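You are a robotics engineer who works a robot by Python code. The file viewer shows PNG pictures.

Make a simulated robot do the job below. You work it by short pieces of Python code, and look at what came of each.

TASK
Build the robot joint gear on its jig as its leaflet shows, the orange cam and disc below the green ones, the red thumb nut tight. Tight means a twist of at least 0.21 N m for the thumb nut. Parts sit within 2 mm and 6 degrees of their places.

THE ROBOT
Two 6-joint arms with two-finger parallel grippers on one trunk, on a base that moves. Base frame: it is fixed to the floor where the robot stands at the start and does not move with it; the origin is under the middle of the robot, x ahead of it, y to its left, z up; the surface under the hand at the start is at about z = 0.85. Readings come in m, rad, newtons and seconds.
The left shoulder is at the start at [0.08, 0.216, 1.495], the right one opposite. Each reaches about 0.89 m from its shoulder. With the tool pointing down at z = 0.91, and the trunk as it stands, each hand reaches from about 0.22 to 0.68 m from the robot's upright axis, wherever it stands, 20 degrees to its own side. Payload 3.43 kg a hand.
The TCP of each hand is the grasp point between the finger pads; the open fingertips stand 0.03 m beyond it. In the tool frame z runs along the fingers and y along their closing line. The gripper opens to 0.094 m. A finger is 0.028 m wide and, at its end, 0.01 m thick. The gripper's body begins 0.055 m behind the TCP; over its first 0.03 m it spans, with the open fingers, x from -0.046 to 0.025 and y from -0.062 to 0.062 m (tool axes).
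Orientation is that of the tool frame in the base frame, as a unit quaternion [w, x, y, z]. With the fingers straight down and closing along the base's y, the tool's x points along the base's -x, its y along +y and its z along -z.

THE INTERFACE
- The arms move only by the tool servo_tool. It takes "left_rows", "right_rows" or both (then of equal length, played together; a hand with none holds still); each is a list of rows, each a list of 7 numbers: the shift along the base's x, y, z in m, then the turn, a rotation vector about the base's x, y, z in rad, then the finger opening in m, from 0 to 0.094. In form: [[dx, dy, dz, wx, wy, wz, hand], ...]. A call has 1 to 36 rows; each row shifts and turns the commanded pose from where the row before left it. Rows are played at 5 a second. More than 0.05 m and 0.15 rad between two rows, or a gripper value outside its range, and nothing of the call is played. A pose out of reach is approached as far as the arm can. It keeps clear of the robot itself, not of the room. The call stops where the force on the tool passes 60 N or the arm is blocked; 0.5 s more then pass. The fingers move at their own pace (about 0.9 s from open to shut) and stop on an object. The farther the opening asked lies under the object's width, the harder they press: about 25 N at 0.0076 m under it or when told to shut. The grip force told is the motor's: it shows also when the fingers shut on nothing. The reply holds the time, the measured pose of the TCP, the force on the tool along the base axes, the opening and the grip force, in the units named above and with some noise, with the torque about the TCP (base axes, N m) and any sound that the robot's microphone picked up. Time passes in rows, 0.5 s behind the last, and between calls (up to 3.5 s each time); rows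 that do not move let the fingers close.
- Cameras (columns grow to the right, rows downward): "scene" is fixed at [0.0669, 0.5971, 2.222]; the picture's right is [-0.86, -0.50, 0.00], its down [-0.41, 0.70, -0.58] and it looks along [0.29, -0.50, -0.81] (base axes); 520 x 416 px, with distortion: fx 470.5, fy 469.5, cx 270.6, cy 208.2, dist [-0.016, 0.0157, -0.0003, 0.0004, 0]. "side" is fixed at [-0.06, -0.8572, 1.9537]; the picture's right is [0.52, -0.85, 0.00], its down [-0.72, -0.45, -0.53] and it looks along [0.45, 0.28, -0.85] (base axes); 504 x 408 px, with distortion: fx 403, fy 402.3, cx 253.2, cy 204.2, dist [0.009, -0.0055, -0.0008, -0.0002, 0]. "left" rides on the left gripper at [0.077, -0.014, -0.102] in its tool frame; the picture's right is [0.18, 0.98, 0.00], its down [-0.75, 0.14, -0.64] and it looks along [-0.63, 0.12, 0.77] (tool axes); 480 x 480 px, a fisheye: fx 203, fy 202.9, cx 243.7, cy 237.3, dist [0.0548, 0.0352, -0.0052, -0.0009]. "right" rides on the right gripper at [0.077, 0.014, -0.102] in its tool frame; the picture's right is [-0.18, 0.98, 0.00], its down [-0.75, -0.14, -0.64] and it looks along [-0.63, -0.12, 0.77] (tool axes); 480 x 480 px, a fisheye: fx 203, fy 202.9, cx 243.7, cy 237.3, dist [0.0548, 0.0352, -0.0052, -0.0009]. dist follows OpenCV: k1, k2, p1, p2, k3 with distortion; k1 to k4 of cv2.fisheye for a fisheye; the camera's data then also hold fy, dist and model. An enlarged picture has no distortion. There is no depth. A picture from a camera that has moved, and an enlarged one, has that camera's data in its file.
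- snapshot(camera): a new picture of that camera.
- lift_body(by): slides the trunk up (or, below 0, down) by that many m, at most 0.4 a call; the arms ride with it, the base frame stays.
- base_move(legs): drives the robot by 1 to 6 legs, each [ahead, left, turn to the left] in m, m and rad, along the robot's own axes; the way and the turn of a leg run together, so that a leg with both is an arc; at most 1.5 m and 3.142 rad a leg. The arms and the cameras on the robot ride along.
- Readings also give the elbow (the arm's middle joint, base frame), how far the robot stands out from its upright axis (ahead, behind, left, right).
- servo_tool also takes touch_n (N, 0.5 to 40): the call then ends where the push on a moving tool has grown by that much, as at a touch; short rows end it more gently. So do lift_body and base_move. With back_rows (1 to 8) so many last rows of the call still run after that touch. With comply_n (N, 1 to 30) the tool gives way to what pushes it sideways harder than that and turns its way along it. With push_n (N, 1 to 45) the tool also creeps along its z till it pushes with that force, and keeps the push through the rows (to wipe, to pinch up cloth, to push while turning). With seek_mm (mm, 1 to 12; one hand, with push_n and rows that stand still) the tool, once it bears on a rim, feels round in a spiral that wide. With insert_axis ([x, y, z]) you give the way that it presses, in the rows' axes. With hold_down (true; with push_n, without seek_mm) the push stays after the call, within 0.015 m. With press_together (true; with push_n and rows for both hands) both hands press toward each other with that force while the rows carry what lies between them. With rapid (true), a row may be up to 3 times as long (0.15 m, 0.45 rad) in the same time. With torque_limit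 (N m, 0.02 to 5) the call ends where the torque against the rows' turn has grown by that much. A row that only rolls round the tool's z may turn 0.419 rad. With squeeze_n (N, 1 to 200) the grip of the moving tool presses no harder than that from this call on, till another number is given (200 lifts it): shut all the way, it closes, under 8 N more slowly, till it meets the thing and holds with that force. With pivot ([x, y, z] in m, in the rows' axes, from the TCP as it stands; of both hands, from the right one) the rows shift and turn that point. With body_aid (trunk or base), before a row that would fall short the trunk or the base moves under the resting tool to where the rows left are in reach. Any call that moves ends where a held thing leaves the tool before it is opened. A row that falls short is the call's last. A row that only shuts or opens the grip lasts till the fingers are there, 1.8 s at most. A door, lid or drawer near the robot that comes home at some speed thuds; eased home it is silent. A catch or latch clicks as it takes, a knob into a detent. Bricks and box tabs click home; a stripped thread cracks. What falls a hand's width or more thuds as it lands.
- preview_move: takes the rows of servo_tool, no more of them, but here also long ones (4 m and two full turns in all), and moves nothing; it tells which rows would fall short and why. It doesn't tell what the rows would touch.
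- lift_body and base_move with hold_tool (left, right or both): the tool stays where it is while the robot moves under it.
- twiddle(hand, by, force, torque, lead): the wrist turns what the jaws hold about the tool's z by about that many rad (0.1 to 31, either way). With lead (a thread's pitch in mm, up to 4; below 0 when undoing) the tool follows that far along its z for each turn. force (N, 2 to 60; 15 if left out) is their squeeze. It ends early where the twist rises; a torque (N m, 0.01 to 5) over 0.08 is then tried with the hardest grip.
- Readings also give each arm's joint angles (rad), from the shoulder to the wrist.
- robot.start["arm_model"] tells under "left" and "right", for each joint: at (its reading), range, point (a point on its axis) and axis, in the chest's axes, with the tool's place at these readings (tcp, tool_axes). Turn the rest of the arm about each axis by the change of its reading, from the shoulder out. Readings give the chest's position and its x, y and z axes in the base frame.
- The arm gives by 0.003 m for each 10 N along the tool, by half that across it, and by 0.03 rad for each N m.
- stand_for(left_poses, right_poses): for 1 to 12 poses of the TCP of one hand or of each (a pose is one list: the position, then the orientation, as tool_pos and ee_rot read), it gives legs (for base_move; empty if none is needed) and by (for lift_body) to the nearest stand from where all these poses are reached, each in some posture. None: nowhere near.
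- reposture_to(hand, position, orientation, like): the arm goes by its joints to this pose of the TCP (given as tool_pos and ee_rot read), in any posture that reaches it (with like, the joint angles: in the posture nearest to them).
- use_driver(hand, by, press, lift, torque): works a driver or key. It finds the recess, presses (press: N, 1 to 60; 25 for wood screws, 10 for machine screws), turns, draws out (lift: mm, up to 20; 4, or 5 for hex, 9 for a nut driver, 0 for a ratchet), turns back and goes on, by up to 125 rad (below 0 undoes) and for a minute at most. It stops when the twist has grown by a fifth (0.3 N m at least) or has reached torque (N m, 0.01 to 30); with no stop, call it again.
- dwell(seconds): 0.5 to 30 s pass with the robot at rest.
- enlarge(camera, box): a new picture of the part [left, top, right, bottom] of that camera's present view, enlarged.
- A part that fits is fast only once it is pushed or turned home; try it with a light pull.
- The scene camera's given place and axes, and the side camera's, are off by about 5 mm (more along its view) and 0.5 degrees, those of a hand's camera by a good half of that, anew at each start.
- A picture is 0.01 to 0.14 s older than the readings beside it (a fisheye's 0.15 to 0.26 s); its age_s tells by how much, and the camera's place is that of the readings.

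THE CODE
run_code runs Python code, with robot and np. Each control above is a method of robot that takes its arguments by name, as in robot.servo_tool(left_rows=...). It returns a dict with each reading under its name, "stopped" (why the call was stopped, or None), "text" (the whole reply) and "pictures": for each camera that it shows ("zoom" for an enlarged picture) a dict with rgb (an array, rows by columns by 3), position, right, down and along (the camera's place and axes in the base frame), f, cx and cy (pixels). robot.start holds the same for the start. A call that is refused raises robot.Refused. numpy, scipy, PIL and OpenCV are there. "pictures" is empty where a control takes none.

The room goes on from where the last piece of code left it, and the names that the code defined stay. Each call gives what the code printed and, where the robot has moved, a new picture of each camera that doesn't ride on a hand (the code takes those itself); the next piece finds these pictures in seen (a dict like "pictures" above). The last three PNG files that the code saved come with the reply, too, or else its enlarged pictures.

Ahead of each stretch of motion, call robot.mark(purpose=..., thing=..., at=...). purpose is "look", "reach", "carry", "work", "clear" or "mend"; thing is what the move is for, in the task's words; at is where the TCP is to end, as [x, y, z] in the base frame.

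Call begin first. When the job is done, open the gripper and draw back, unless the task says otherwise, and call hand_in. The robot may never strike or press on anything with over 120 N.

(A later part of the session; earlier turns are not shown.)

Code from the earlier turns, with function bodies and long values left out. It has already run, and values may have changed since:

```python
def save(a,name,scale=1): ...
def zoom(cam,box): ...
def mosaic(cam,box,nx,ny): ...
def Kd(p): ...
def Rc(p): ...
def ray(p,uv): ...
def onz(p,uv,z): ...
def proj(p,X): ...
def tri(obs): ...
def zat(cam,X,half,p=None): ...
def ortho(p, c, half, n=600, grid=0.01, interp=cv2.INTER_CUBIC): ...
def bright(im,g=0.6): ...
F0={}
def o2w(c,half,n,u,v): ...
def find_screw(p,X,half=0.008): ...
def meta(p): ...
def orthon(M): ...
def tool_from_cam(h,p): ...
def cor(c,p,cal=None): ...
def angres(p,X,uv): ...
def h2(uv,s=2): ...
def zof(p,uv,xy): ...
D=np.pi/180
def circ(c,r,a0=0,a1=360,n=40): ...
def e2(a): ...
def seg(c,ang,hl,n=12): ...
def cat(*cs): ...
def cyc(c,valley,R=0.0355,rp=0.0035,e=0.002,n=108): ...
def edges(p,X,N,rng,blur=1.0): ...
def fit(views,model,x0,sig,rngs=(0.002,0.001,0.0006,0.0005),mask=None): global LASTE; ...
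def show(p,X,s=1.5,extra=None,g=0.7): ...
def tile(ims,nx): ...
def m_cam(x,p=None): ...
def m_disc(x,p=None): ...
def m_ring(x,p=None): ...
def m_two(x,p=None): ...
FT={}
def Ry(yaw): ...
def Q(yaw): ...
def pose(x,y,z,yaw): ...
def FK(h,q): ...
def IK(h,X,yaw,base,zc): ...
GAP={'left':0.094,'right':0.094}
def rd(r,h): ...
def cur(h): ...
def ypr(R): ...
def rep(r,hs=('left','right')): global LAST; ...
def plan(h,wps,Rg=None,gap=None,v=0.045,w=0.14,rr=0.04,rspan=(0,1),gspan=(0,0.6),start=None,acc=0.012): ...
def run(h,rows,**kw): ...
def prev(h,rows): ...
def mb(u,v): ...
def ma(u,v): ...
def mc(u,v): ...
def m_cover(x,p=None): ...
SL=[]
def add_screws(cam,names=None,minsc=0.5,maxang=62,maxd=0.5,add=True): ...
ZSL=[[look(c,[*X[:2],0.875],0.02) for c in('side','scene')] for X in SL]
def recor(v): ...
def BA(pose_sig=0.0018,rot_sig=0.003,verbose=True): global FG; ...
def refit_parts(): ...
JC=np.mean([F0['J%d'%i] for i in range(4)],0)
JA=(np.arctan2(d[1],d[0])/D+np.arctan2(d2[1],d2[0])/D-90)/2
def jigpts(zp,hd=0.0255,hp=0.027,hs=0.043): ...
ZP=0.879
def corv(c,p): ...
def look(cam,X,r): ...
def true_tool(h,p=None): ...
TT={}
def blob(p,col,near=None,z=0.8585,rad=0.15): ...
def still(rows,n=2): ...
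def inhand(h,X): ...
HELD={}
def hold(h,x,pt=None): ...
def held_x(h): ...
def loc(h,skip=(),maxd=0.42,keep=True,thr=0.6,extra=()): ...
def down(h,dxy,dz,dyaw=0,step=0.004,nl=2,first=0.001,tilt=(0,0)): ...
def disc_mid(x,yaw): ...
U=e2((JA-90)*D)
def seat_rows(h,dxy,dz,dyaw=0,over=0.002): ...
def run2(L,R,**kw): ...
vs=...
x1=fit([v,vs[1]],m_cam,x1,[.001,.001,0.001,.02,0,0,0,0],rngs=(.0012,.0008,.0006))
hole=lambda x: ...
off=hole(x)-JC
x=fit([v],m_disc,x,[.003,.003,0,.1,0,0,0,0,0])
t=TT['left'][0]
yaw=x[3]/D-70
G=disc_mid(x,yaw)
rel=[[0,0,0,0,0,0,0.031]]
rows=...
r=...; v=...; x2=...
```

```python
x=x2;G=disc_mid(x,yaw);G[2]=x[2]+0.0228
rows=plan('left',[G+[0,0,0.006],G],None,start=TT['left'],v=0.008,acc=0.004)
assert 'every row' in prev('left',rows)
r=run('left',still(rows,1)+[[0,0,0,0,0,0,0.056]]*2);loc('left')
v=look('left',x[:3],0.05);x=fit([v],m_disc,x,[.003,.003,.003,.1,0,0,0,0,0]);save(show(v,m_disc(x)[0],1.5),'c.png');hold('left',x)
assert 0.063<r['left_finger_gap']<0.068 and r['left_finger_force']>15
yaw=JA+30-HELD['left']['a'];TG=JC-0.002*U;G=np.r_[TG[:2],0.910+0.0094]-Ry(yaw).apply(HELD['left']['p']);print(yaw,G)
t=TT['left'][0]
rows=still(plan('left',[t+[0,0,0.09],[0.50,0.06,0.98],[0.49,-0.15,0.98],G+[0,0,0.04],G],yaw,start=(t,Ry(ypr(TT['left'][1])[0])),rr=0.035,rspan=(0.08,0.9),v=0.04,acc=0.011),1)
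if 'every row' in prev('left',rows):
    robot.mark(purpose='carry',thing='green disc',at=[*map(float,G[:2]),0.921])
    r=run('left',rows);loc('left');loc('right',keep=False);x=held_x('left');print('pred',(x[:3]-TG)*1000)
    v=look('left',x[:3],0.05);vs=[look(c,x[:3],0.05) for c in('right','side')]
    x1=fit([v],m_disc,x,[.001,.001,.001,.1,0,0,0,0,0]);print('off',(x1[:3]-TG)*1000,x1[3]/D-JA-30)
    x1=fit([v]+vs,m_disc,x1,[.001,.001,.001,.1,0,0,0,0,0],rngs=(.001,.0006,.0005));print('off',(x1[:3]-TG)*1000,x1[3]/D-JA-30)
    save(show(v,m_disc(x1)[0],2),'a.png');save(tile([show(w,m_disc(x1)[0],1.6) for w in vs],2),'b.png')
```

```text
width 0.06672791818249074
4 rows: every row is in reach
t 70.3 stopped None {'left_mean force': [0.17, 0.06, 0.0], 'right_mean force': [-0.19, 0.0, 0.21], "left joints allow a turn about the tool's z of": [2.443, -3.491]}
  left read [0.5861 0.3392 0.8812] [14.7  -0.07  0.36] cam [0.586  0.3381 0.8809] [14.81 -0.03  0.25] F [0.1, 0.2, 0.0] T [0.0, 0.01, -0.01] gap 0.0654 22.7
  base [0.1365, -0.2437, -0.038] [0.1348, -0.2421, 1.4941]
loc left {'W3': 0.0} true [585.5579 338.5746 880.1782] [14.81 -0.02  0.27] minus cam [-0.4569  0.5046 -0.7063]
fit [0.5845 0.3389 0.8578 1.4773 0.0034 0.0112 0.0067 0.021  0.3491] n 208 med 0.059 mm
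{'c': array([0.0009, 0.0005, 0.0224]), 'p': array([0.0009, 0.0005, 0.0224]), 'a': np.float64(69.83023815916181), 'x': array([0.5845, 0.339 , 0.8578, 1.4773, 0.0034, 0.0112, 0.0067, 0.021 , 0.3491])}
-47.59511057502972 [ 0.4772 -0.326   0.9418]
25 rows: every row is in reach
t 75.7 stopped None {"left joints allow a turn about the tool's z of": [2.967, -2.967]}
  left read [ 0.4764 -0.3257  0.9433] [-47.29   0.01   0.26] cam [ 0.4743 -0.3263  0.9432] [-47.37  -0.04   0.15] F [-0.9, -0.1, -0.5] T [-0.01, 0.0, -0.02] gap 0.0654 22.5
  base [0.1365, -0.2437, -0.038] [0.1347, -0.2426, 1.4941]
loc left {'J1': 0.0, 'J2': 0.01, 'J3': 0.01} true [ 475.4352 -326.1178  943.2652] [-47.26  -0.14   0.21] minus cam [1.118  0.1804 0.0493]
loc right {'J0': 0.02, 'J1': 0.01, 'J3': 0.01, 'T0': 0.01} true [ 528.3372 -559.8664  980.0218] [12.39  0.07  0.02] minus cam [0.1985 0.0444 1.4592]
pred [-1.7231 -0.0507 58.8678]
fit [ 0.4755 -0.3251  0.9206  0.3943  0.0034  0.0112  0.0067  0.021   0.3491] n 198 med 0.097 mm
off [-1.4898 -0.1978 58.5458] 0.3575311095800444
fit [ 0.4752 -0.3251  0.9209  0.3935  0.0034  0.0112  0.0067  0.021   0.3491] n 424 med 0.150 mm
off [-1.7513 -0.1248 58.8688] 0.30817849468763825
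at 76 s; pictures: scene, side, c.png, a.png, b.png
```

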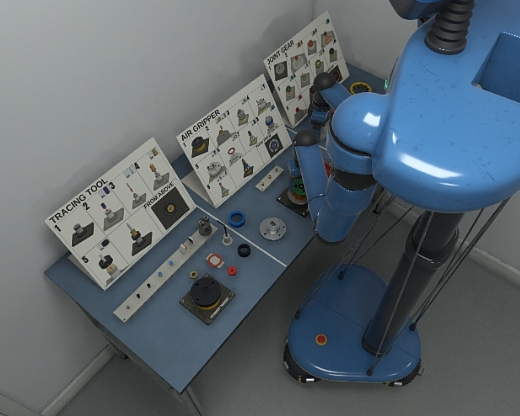

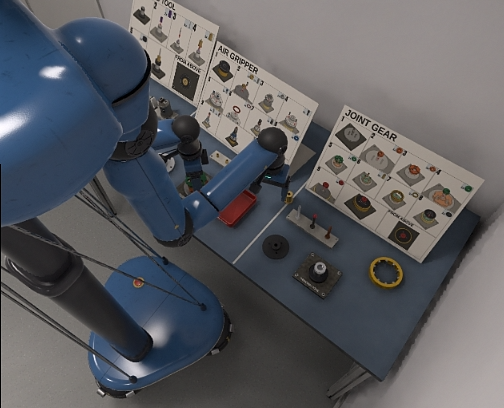

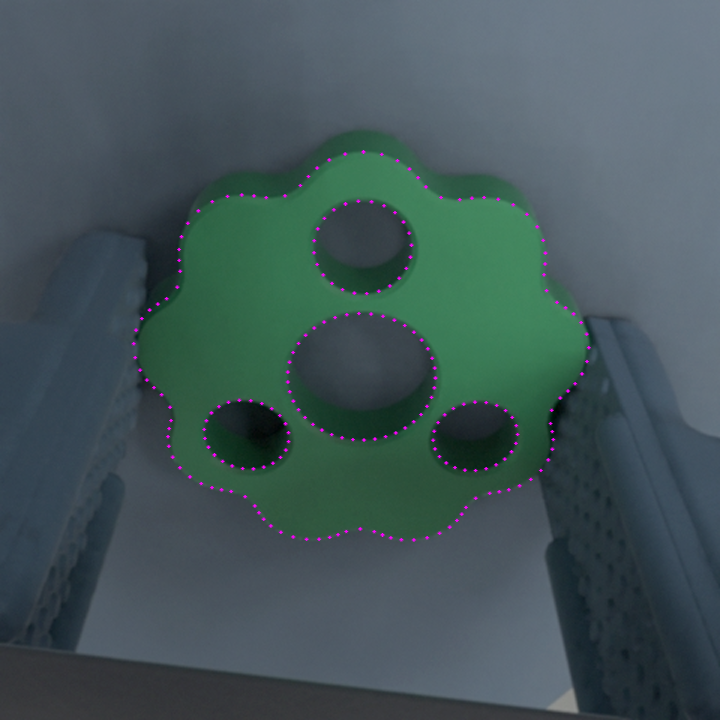

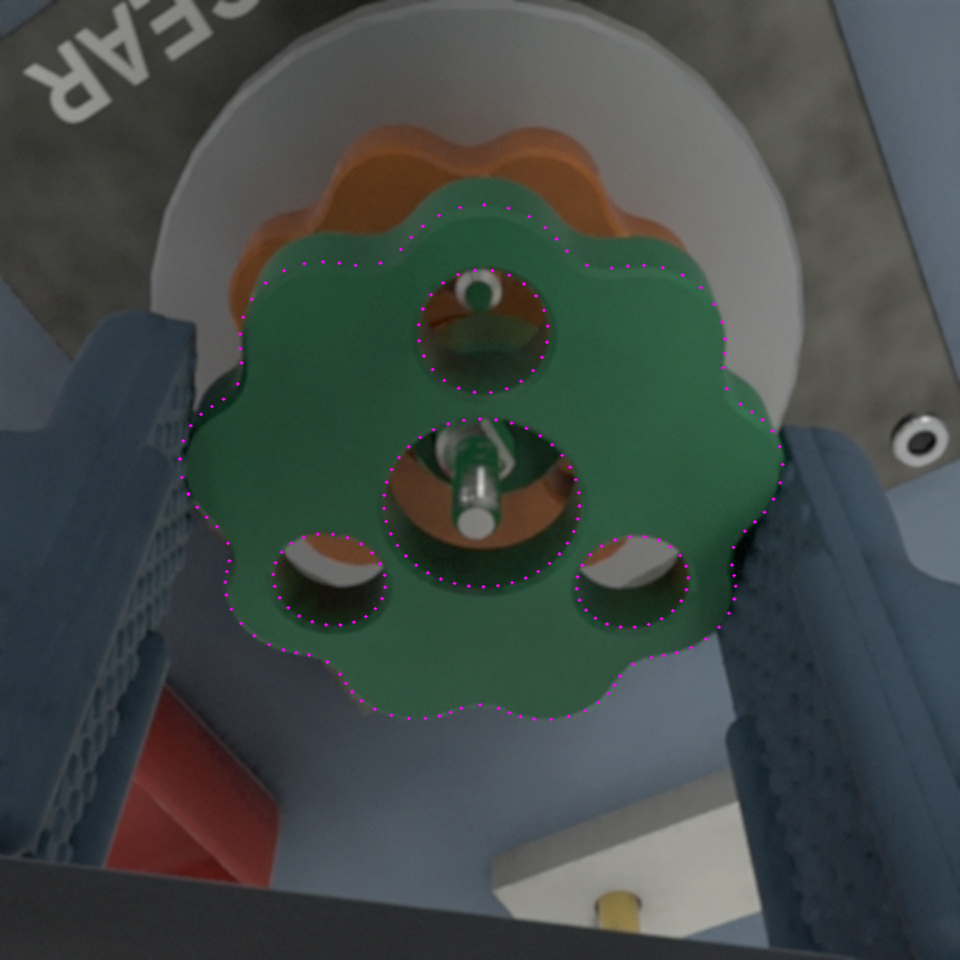

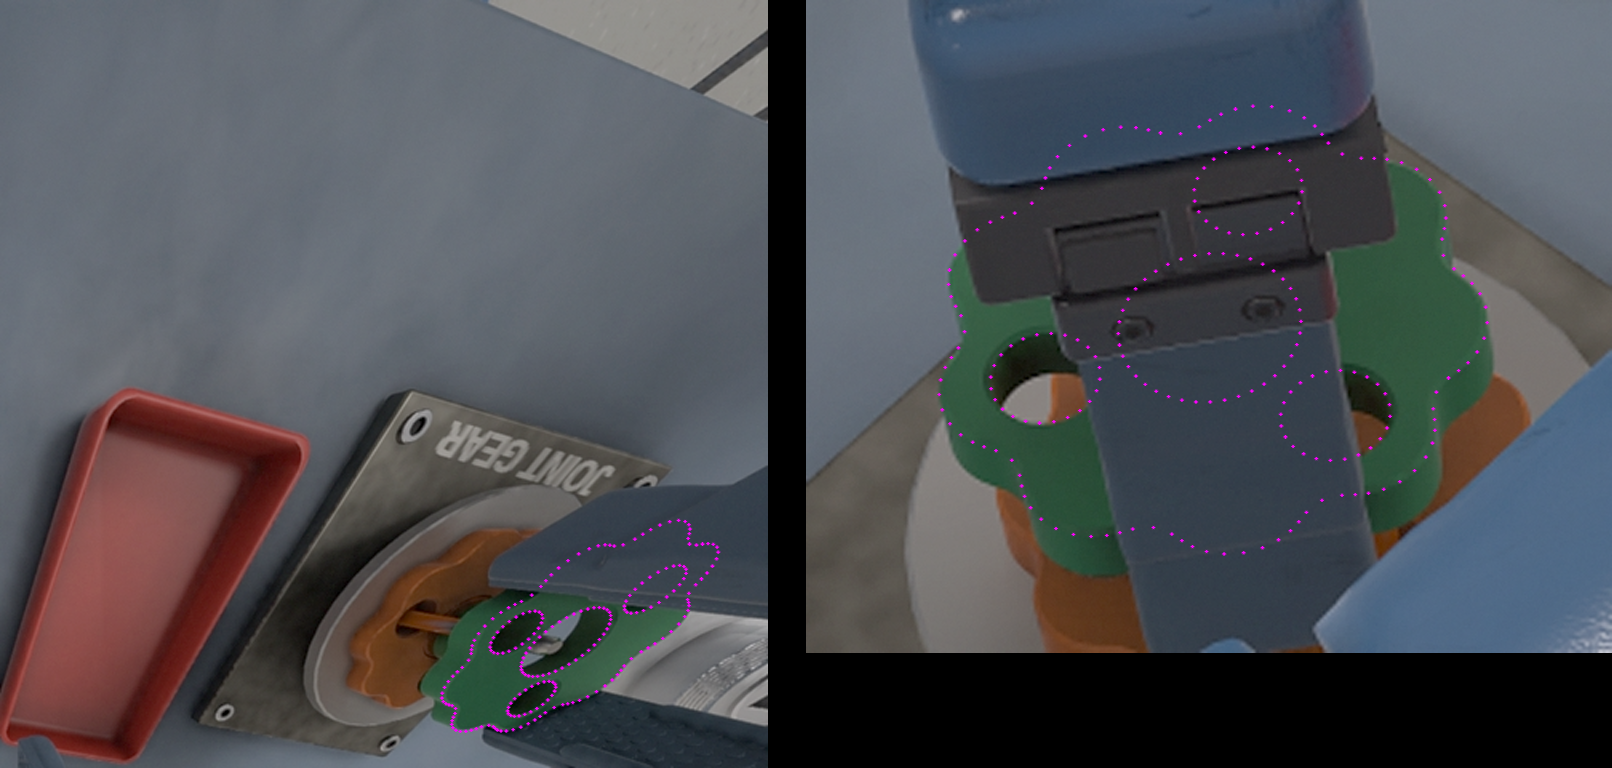

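```python
hold('left',x1)
r=run('left',still(down('left',(TG-x1[:3])[:2]*0.9,x1[2]-0.0094-0.901,-0.3),1),touch_n=6)
loc('left');x=held_x('left');off=x[:3]-TG;print('off',off*1000,x[3]/D-JA-30)
if not r['stopped'] and np.linalg.norm(off[:2])<0.0012:
    r=run('left',seat_rows('left',-off[:2]*0.7,x[2]-0.0094-ZP-0.01),touch_n=6)
    loc('left');x=held_x('left');print('off',(x[:3]-TG)*1000,x[2]-ZP,x[3]/D-JA-30)
v=look('left',x[:3],0.05);x1=fit([v],m_disc,x,[.001,.001,.001,.1,0,0,0,0,0]);save(show(v,m_disc(x1)[0],2),'a.png')
```

```text
{'c': array([0.0009, 0.0005, 0.0224]), 'p': array([0.0009, 0.0005, 0.0224]), 'a': np.float64(69.80381494777173), 'x': array([ 0.4752, -0.3251,  0.9209,  0.3935,  0.0034,  0.0112,  0.0067,  0.021 ,  0.3491])}
t 77.0 stopped None {"left joints allow a turn about the tool's z of": [2.967, -2.967]}
  left read [ 0.4798 -0.3262  0.9342] [-47.8   -0.09   0.21] cam [ 0.4801 -0.3271  0.9334] [-47.8   -0.09   0.18] F [-0.5, -0.6, -1.0] T [0.0, 0.02, -0.01] gap 0.0654 22.1
  base [0.1365, -0.2437, -0.038] [0.1349, -0.2425, 1.4941]
loc left {'J0': 0.03, 'J1': 0.03, 'J2': 0.01, 'J3': 0.01} true [ 478.0005 -326.4786  935.0341] [-47.78  -0.09   0.29] minus cam [-2.0588  0.6446  1.6797]
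off [ 0.8017 -0.4494 50.6396] -0.20970748665551753
t 79.8 stopped stopped in row 11 (left hand): the force on the tool changed by as much as was asked; the commanded pose now lies on the row's line, as far along as the tool got {"left joints allow a turn about the tool's z of": [2.967, -2.967], 'stopped in row 11 (left hand)': "the force on the tool changed by as much as was asked; the commanded pose now lies on the row's line, as far along as the tool got"}
  left read [ 0.4779 -0.3266  0.9205] [-47.8   -0.09   0.21] cam [ 0.4774 -0.3273  0.9212] [-47.83  -0.12   0.18] F [-1.4, -0.1, 0.9] T [-0.02, 0.0, -0.07] gap 0.0654 22.6
  base [0.1365, -0.2437, -0.038] [0.1346, -0.2421, 1.4941]
loc left {'J0': 0.01, 'J1': 0.01, 'J2': 0.02, 'J3': 0.02} true [ 476.8132 -326.6846  920.5401] [-47.79  -0.21   0.19] minus cam [-0.5617  0.5764 -0.6414]
off [-0.3381 -0.6939 36.1433] 0.01918983148867992 -0.21864491790750407
fit [ 0.4769 -0.3257  0.8976  0.3851  0.0034  0.0112  0.0067  0.021   0.3491] n 197 med 0.117 mm
at 80 s; pictures: scene, side, a.png
```

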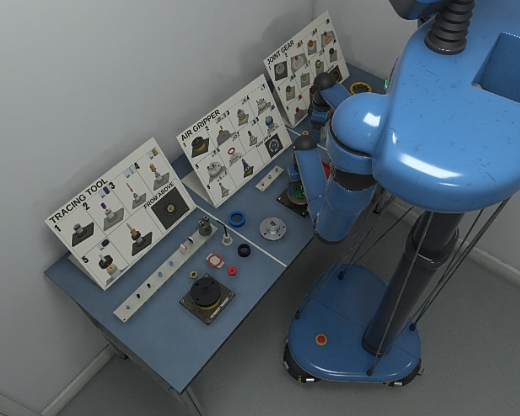

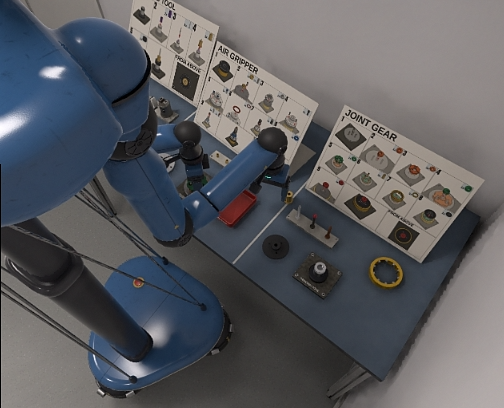

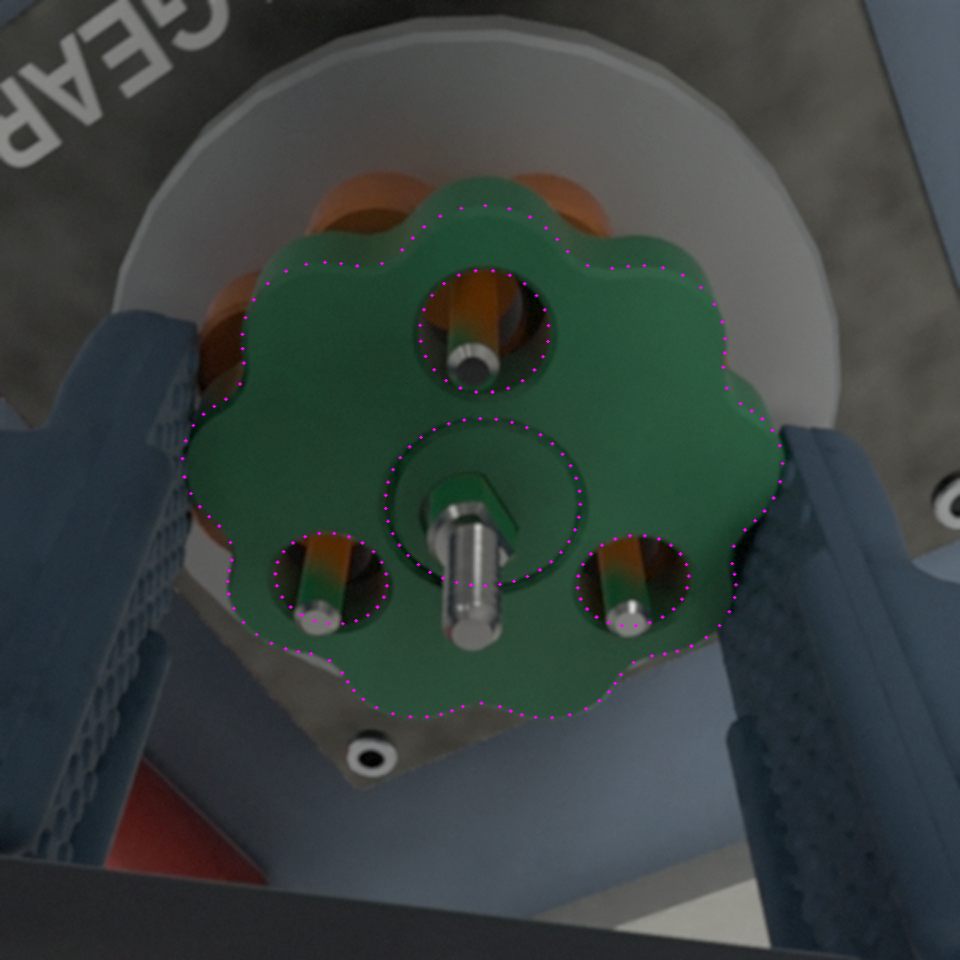

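```python
ims=[]
for k in range(3):
    vs=[recor(w) for w in ZSL[k]]
    ims+=[bright(ortho(w,[*SL[k][:2],0.872],0.015,450,grid=0.005),0.8) for w in vs]
save(tile(ims,4),'a.png')
save(tile([show(recor(w),None,1.8) for w in ZSL[1]],2),'b.png')
```

```text
at 80 s; pictures: a.png, b.png
```

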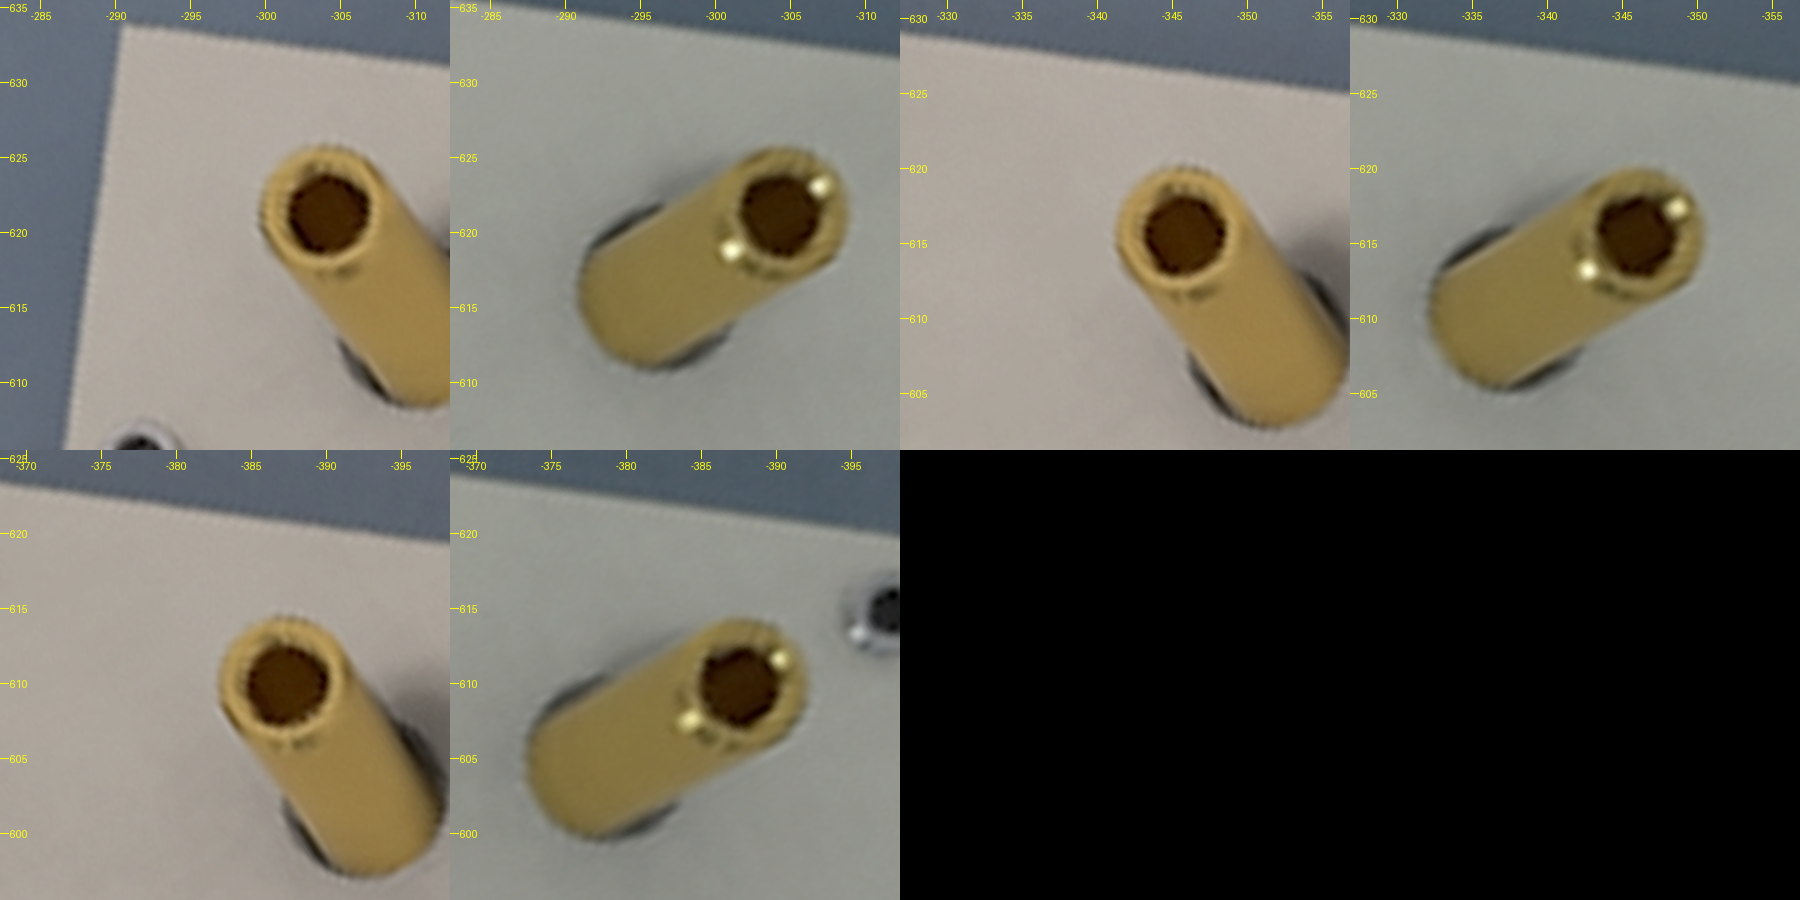

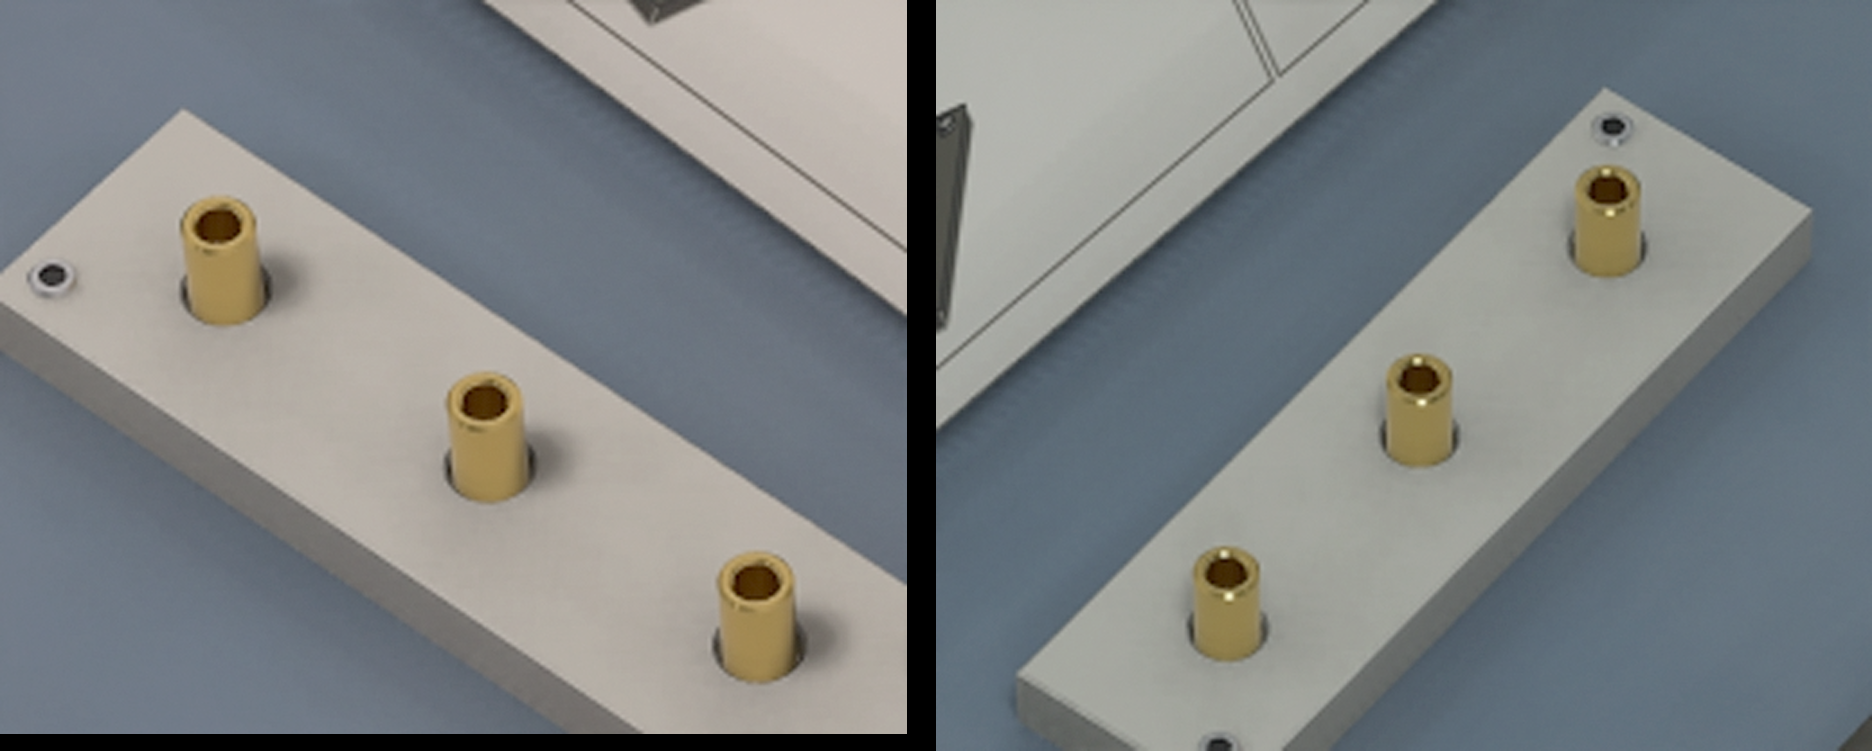

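```python
def m_sl(x,p=None): return circ(x[:3],x[4],n=32)
SLP=[]
for k,g in enumerate([(0.6212,-0.3042),(0.6155,-0.3459),(0.6098,-0.3875)]):
    SLP.append(fit([recor(w) for w in ZSL[k]],m_sl,[*g,0.872,0,0.0027],[.002,.002,.002,0,.0005],rngs=(.001,.0006,.0005)))
t=TT['left'][0]
robot.mark(purpose='clear',thing='green disc',at=[0.526,0.049,1.0])
robot.servo_tool(left_rows=[[0.0002,0.0005,0,0,0,0,0.056],[0,0,0,0,0,0,0.08]]);GAP['left']=0.08
Lr=plan('left',[t+[0,0,0.07],[0.50,-0.13,0.995],[0.526,0.049,1.0]],-15,gap=0.048,gspan=(0.3,1),start=(t,Ry(-47.8)),rr=0.03)
yaw=JA+30;x=SLP[1];G=x[:3]+0.007*e2(yaw*D)+[0,0,0.036]
Rr=[[0.]*6+[0.08]]*4+still(plan('right',[G+[0,0,0.04],G],yaw,gap=0.02,start=(TT['right'][0],Ry(12.4)),v=0.035,acc=0.01),1)
robot.mark(purpose='reach',thing='brass sleeve',at=[*map(float,G[:2]),0.8965])
r=run2(Lr,Rr);loc('right')
v=look('right',x[:3],0.02);x2=fit([v],m_sl,x,[.003,.003,0,0,0]);save(show(v,m_sl(x2)[0],2),'b.png')
save(tile([show(look(c,[*JC[:2],0.89],0.045),None,1.5) for c in('scene','side')],2),'a.png')
```

```text
fit [ 0.6211 -0.3042  0.8721  0.      0.0027] n 68 med 0.046 mm
fit [ 0.6154 -0.3458  0.8721  0.      0.0026] n 67 med 0.051 mm
fit [ 0.6098 -0.3874  0.8721  0.      0.0027] n 68 med 0.056 mm
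17 every row is in reach
t 84.2 stopped None {"left joints allow a turn about the tool's z of": [2.443, -3.491], "right joints allow a turn about the tool's z of": [2.967, -2.793]}
  left read [0.5263 0.0506 1.0005] [-15.06  -0.11  -0.02] cam [0.5267 0.0498 1.0018] [-15.06  -0.16   0.04] F [0.5, 0.0, -0.2] T [0.02, 0.01, 0.01] gap 0.0488 0.1
  right read [ 0.6254 -0.3426  0.9077] [22.49 -0.11  0.02] cam [ 0.6238 -0.3422  0.9066] [22.35 -0.37 -0.03] F [0.3, -0.4, 0.4] T [-0.01, 0.0, 0.02] gap 0.0195 0.0
  base [0.1365, -0.2437, -0.038] [0.1348, -0.2423, 1.4941]
loc right {'J0': 0.01, 'J3': 0.01} true [ 622.8635 -343.536   910.1789] [21.83 -0.36 -0.08] minus cam [-0.9255 -1.3192  3.5959]
fit [ 0.6158 -0.3459  0.8721  0.      0.0026] n 34 med 0.040 mm
at 84 s; pictures: scene, side, b.png, a.png
```

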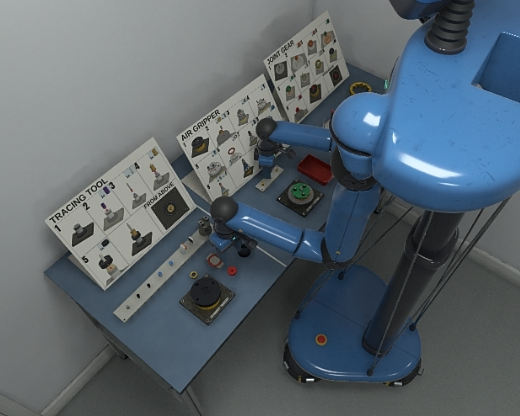

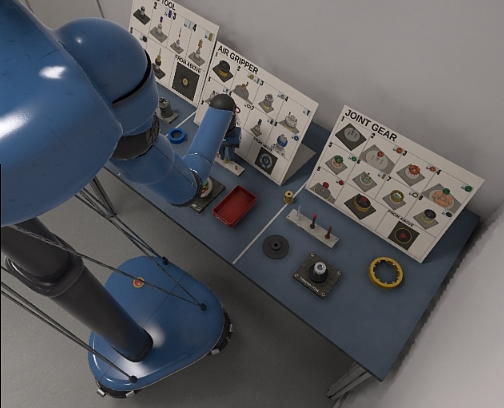

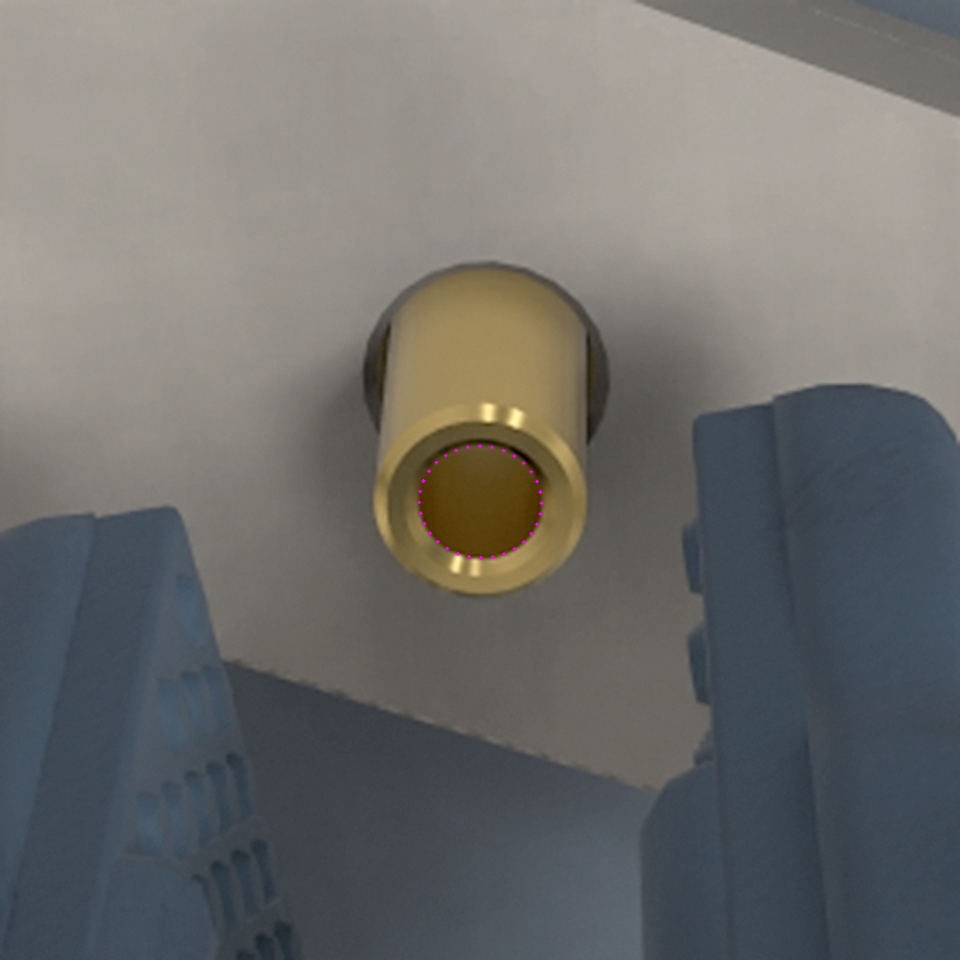

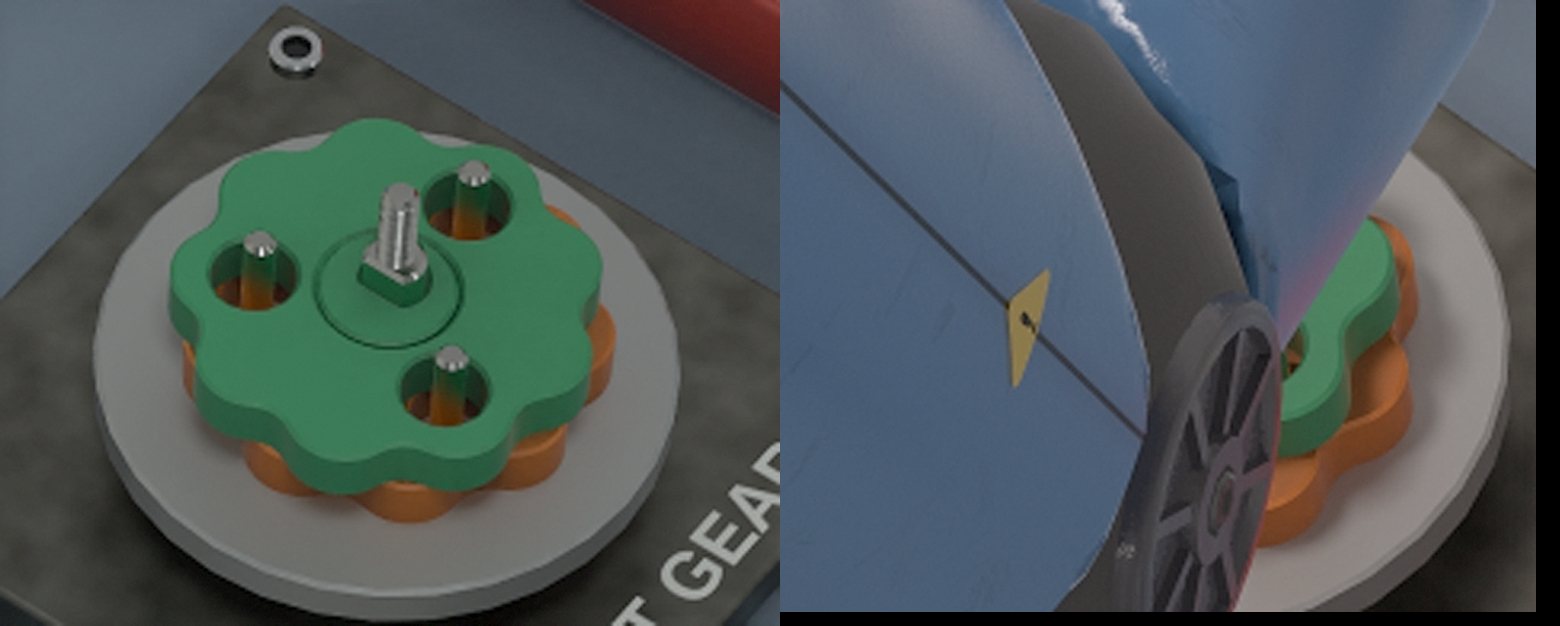

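```python
def loc_sl(ks):
    for k in ks: F0['sl%d'%k]=SLP[k][:3]
    try: loc('right',keep=False)
    finally:
        for k in ks: del F0['sl%d'%k]
def pick_sleeve(k,ks,yaw,off):
    loc_sl(ks);x=SLP[k].copy();v=look('right',x[:3],0.015);x=fit([v],m_sl,x,[.003,.003,0,0,0],rngs=(.001,.0006))
    assert np.linalg.norm(x[:2]-SLP[k][:2])<0.001
    G=np.r_[x[:2],0.896]+off*e2(yaw*D)
    r=run('right',still(plan('right',[G+[0,0,0.006],G],None,start=TT['right'],v=0.008,acc=0.004),1));loc_sl(ks)
    c=inhand('right',x[:3]);print('before grip',c*1000)
    d=TT['right'][1].apply([0,c[1],0]) if abs(c[1])>0.0005 else np.zeros(3)
    rows=([[*map(float,d),0,0,0,GAP['right']]] if d.any() else [])+[[0,0,0,0,0,0,0.0]]*2
    r=run('right',rows);loc_sl([j for j in ks if j!=k])
    x[:3]=TT['right'][0]+TT['right'][1].apply([c[0],0,c[2]])
    v=look('right',x[:3],0.015);x=fit([v],m_sl,x,[.001,.001,0,0,0],rngs=(.001,.0006));hold('right',x)
    save(show(v,m_sl(x)[0],1.5),'c.png')
pick_sleeve(1,[0,1,2],yaw,0.007)
```

```text
loc right {'J0': 0.02, 'J3': 0.02, 'sl0': 0.05, 'sl2': 0.04} true [ 623.2942 -343.2865  909.5255] [21.85  0.12 -0.28] minus cam [-0.4949 -1.0697  2.9425]
fit [ 0.6155 -0.3458  0.8721  0.      0.0026] n 34 med 0.063 mm
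t 85.4 stopped None {"right joints allow a turn about the tool's z of": [2.967, -2.793]}
  right read [ 0.6221 -0.3436  0.895 ] [22.49 -0.22  0.04] cam [ 0.6221 -0.343   0.893 ] [22.38 -0.37  0.06] F [0.2, 0.0, 0.0] T [-0.02, 0.01, 0.02] gap 0.0195 0.0
  base [0.1365, -0.2437, -0.038] [0.1348, -0.2422, 1.4941]
loc right {'J0': 0.05, 'J3': 0.02, 'sl0': 0.08, 'sl2': 0.08} true [ 621.7676 -342.8173  894.5015] [22.23 -0.12 -0.14] minus cam [-0.3127  0.1946  1.4922]
before grip [ 6.9497 -0.376  22.3923]
t 86.4 stopped None {'left_mean force': [-0.06, -0.05, 0.1], 'right_mean force': [0.17, -0.17, 0.07], "right joints allow a turn about the tool's z of": [2.967, -2.793]}
  right read [ 0.6223 -0.3436  0.8948] [22.49 -0.22  0.04] cam [ 0.6223 -0.3431  0.8928] [22.38 -0.37  0.06] F [0.0, -1.1, -0.8] T [-0.01, 0.03, -0.01] gap 0.0082 25.0
  base [0.1365, -0.2437, -0.038] [0.1348, -0.2422, 1.4941]
loc right {'J0': 0.02, 'J3': 0.01, 'sl0': 0.04, 'sl2': 0.04} true [ 621.4065 -343.3114  893.8791] [22.22 -0.15 -0.13] minus cam [-0.8894 -0.1976  1.0582]
fit [ 0.6151 -0.3462  0.8715  0.      0.0026] n 28 med 0.175 mm
{'c': array([ 0.007 , -0.0002,  0.0224]), 'p': array([ 0.007 , -0.0002,  0.0224]), 'a': np.float64(-22.21510024664433), 'x': array([ 0.6151, -0.3462,  0.8715,  0.    ,  0.0026])}
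at 86 s; pictures: scene, side, c.png
```

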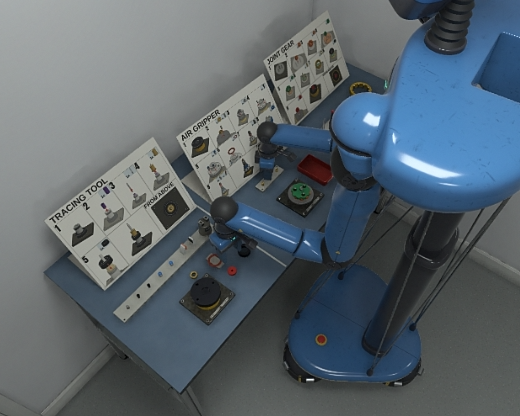

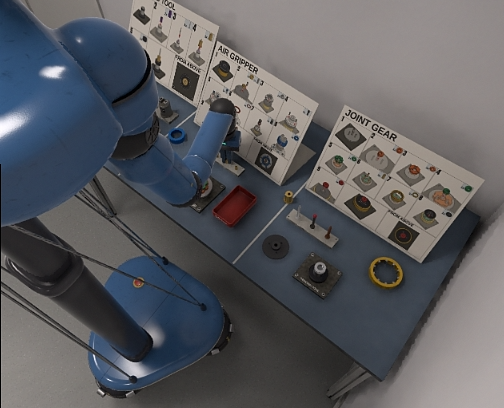

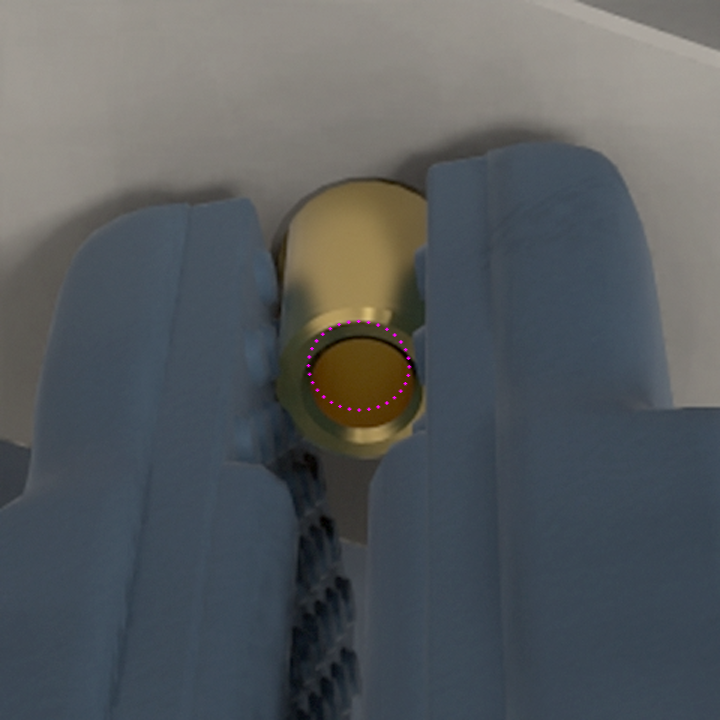

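```python
x=SLP[1].copy();v=look('right',x[:3],0.015);x=fit([v],m_sl,x,[.001,.001,0,0,0],rngs=(.001,.0006));hold('right',x);save(show(v,m_sl(x)[0],1.2),'c.png')
PIN={n:np.r_[JC[:2],0.905]+0.021*e2((JA+a)*D) for n,a in(('A',30),('C',150),('B',-90))}
def slpts(x,L=0.0185): return cat(m_sl(x),circ(x[:3],0.0045),circ(x[:3]-[0,0,L],0.0045))[0]
def carry_sleeve(n,yaw,zc=0.965):
    G=PIN[n]+[0,0,0.0245]-Ry(yaw).apply(HELD['right']['p']);t=TT['right'][0]
    rows=still(plan('right',[[*t[:2],zc],[*G[:2],zc],G],yaw,start=(t,Ry(ypr(TT['right'][1])[0])),rr=0.025,v=0.03,acc=0.008,rspan=(0.2,0.9)),1)
    assert 'every row' in prev('right',rows)
    robot.mark(purpose='carry',thing='brass sleeve',at=[*map(float,G[:2]),0.93])
    r=run('right',rows);see_sleeve(n)
def see_sleeve(n):
    global x1,v,vs
    loc('right');x=held_x('right');v=look('right',x[:3]-[0,0,0.012],0.02);vs=[look(c,x[:3]-[0,0,0.015],0.02) for c in('scene','side')]
    x1=fit([v],m_sl,x,[.001,.001,0,0,0],rngs=(.0006,.0005));print('off',(x[:3]-PIN[n])*1000,(x1[:3]-PIN[n])*1000)
    save(show(v,slpts(x1),2,extra=jigpts(ZP,.025,.026,.041)),'a.png')
    save(tile([show(w,slpts(x1),1.8,extra=circ(PIN[n],0.0016,n=12)[0]) for w in vs],2),'b.png')
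carry_sleeve('A',yaw)
```

```text
fit [ 0.6157 -0.3458  0.8721  0.      0.0026] n 30 med 0.036 mm
{'c': array([ 0.0062, -0.0001,  0.0218]), 'p': array([ 0.0062, -0.0001,  0.0218]), 'a': np.float64(-22.21510024664433), 'x': array([ 0.6157, -0.3458,  0.8721,  0.    ,  0.0026])}
12 rows: every row is in reach
t 88.9 stopped None {"right joints allow a turn about the tool's z of": [2.793, -2.967]}
  right read [ 0.5022 -0.3179  0.9526] [22.49 -0.22  0.04] cam [ 0.5013 -0.3156  0.9517] [22.27 -0.22  0.03] F [-0.3, -0.2, 0.7] T [-0.01, 0.0, 0.01] gap 0.0082 25.1
  base [0.1365, -0.2437, -0.038] [0.1349, -0.2422, 1.4941]
loc right {'J0': 0.01, 'J1': 0.02, 'J2': 0.01} true [ 501.7656 -317.0161  954.4963] [22.21 -0.19 -0.01] minus cam [ 0.5112 -1.3953  2.792 ]
fit [ 0.4961 -0.3195  0.9327 -0.      0.0026] n 33 med 0.049 mm
off [-0.0395 -0.5125 27.7116] [-0.0036 -0.5008 27.7116]
at 89 s; pictures: scene, side, c.png, a.png, b.png
```

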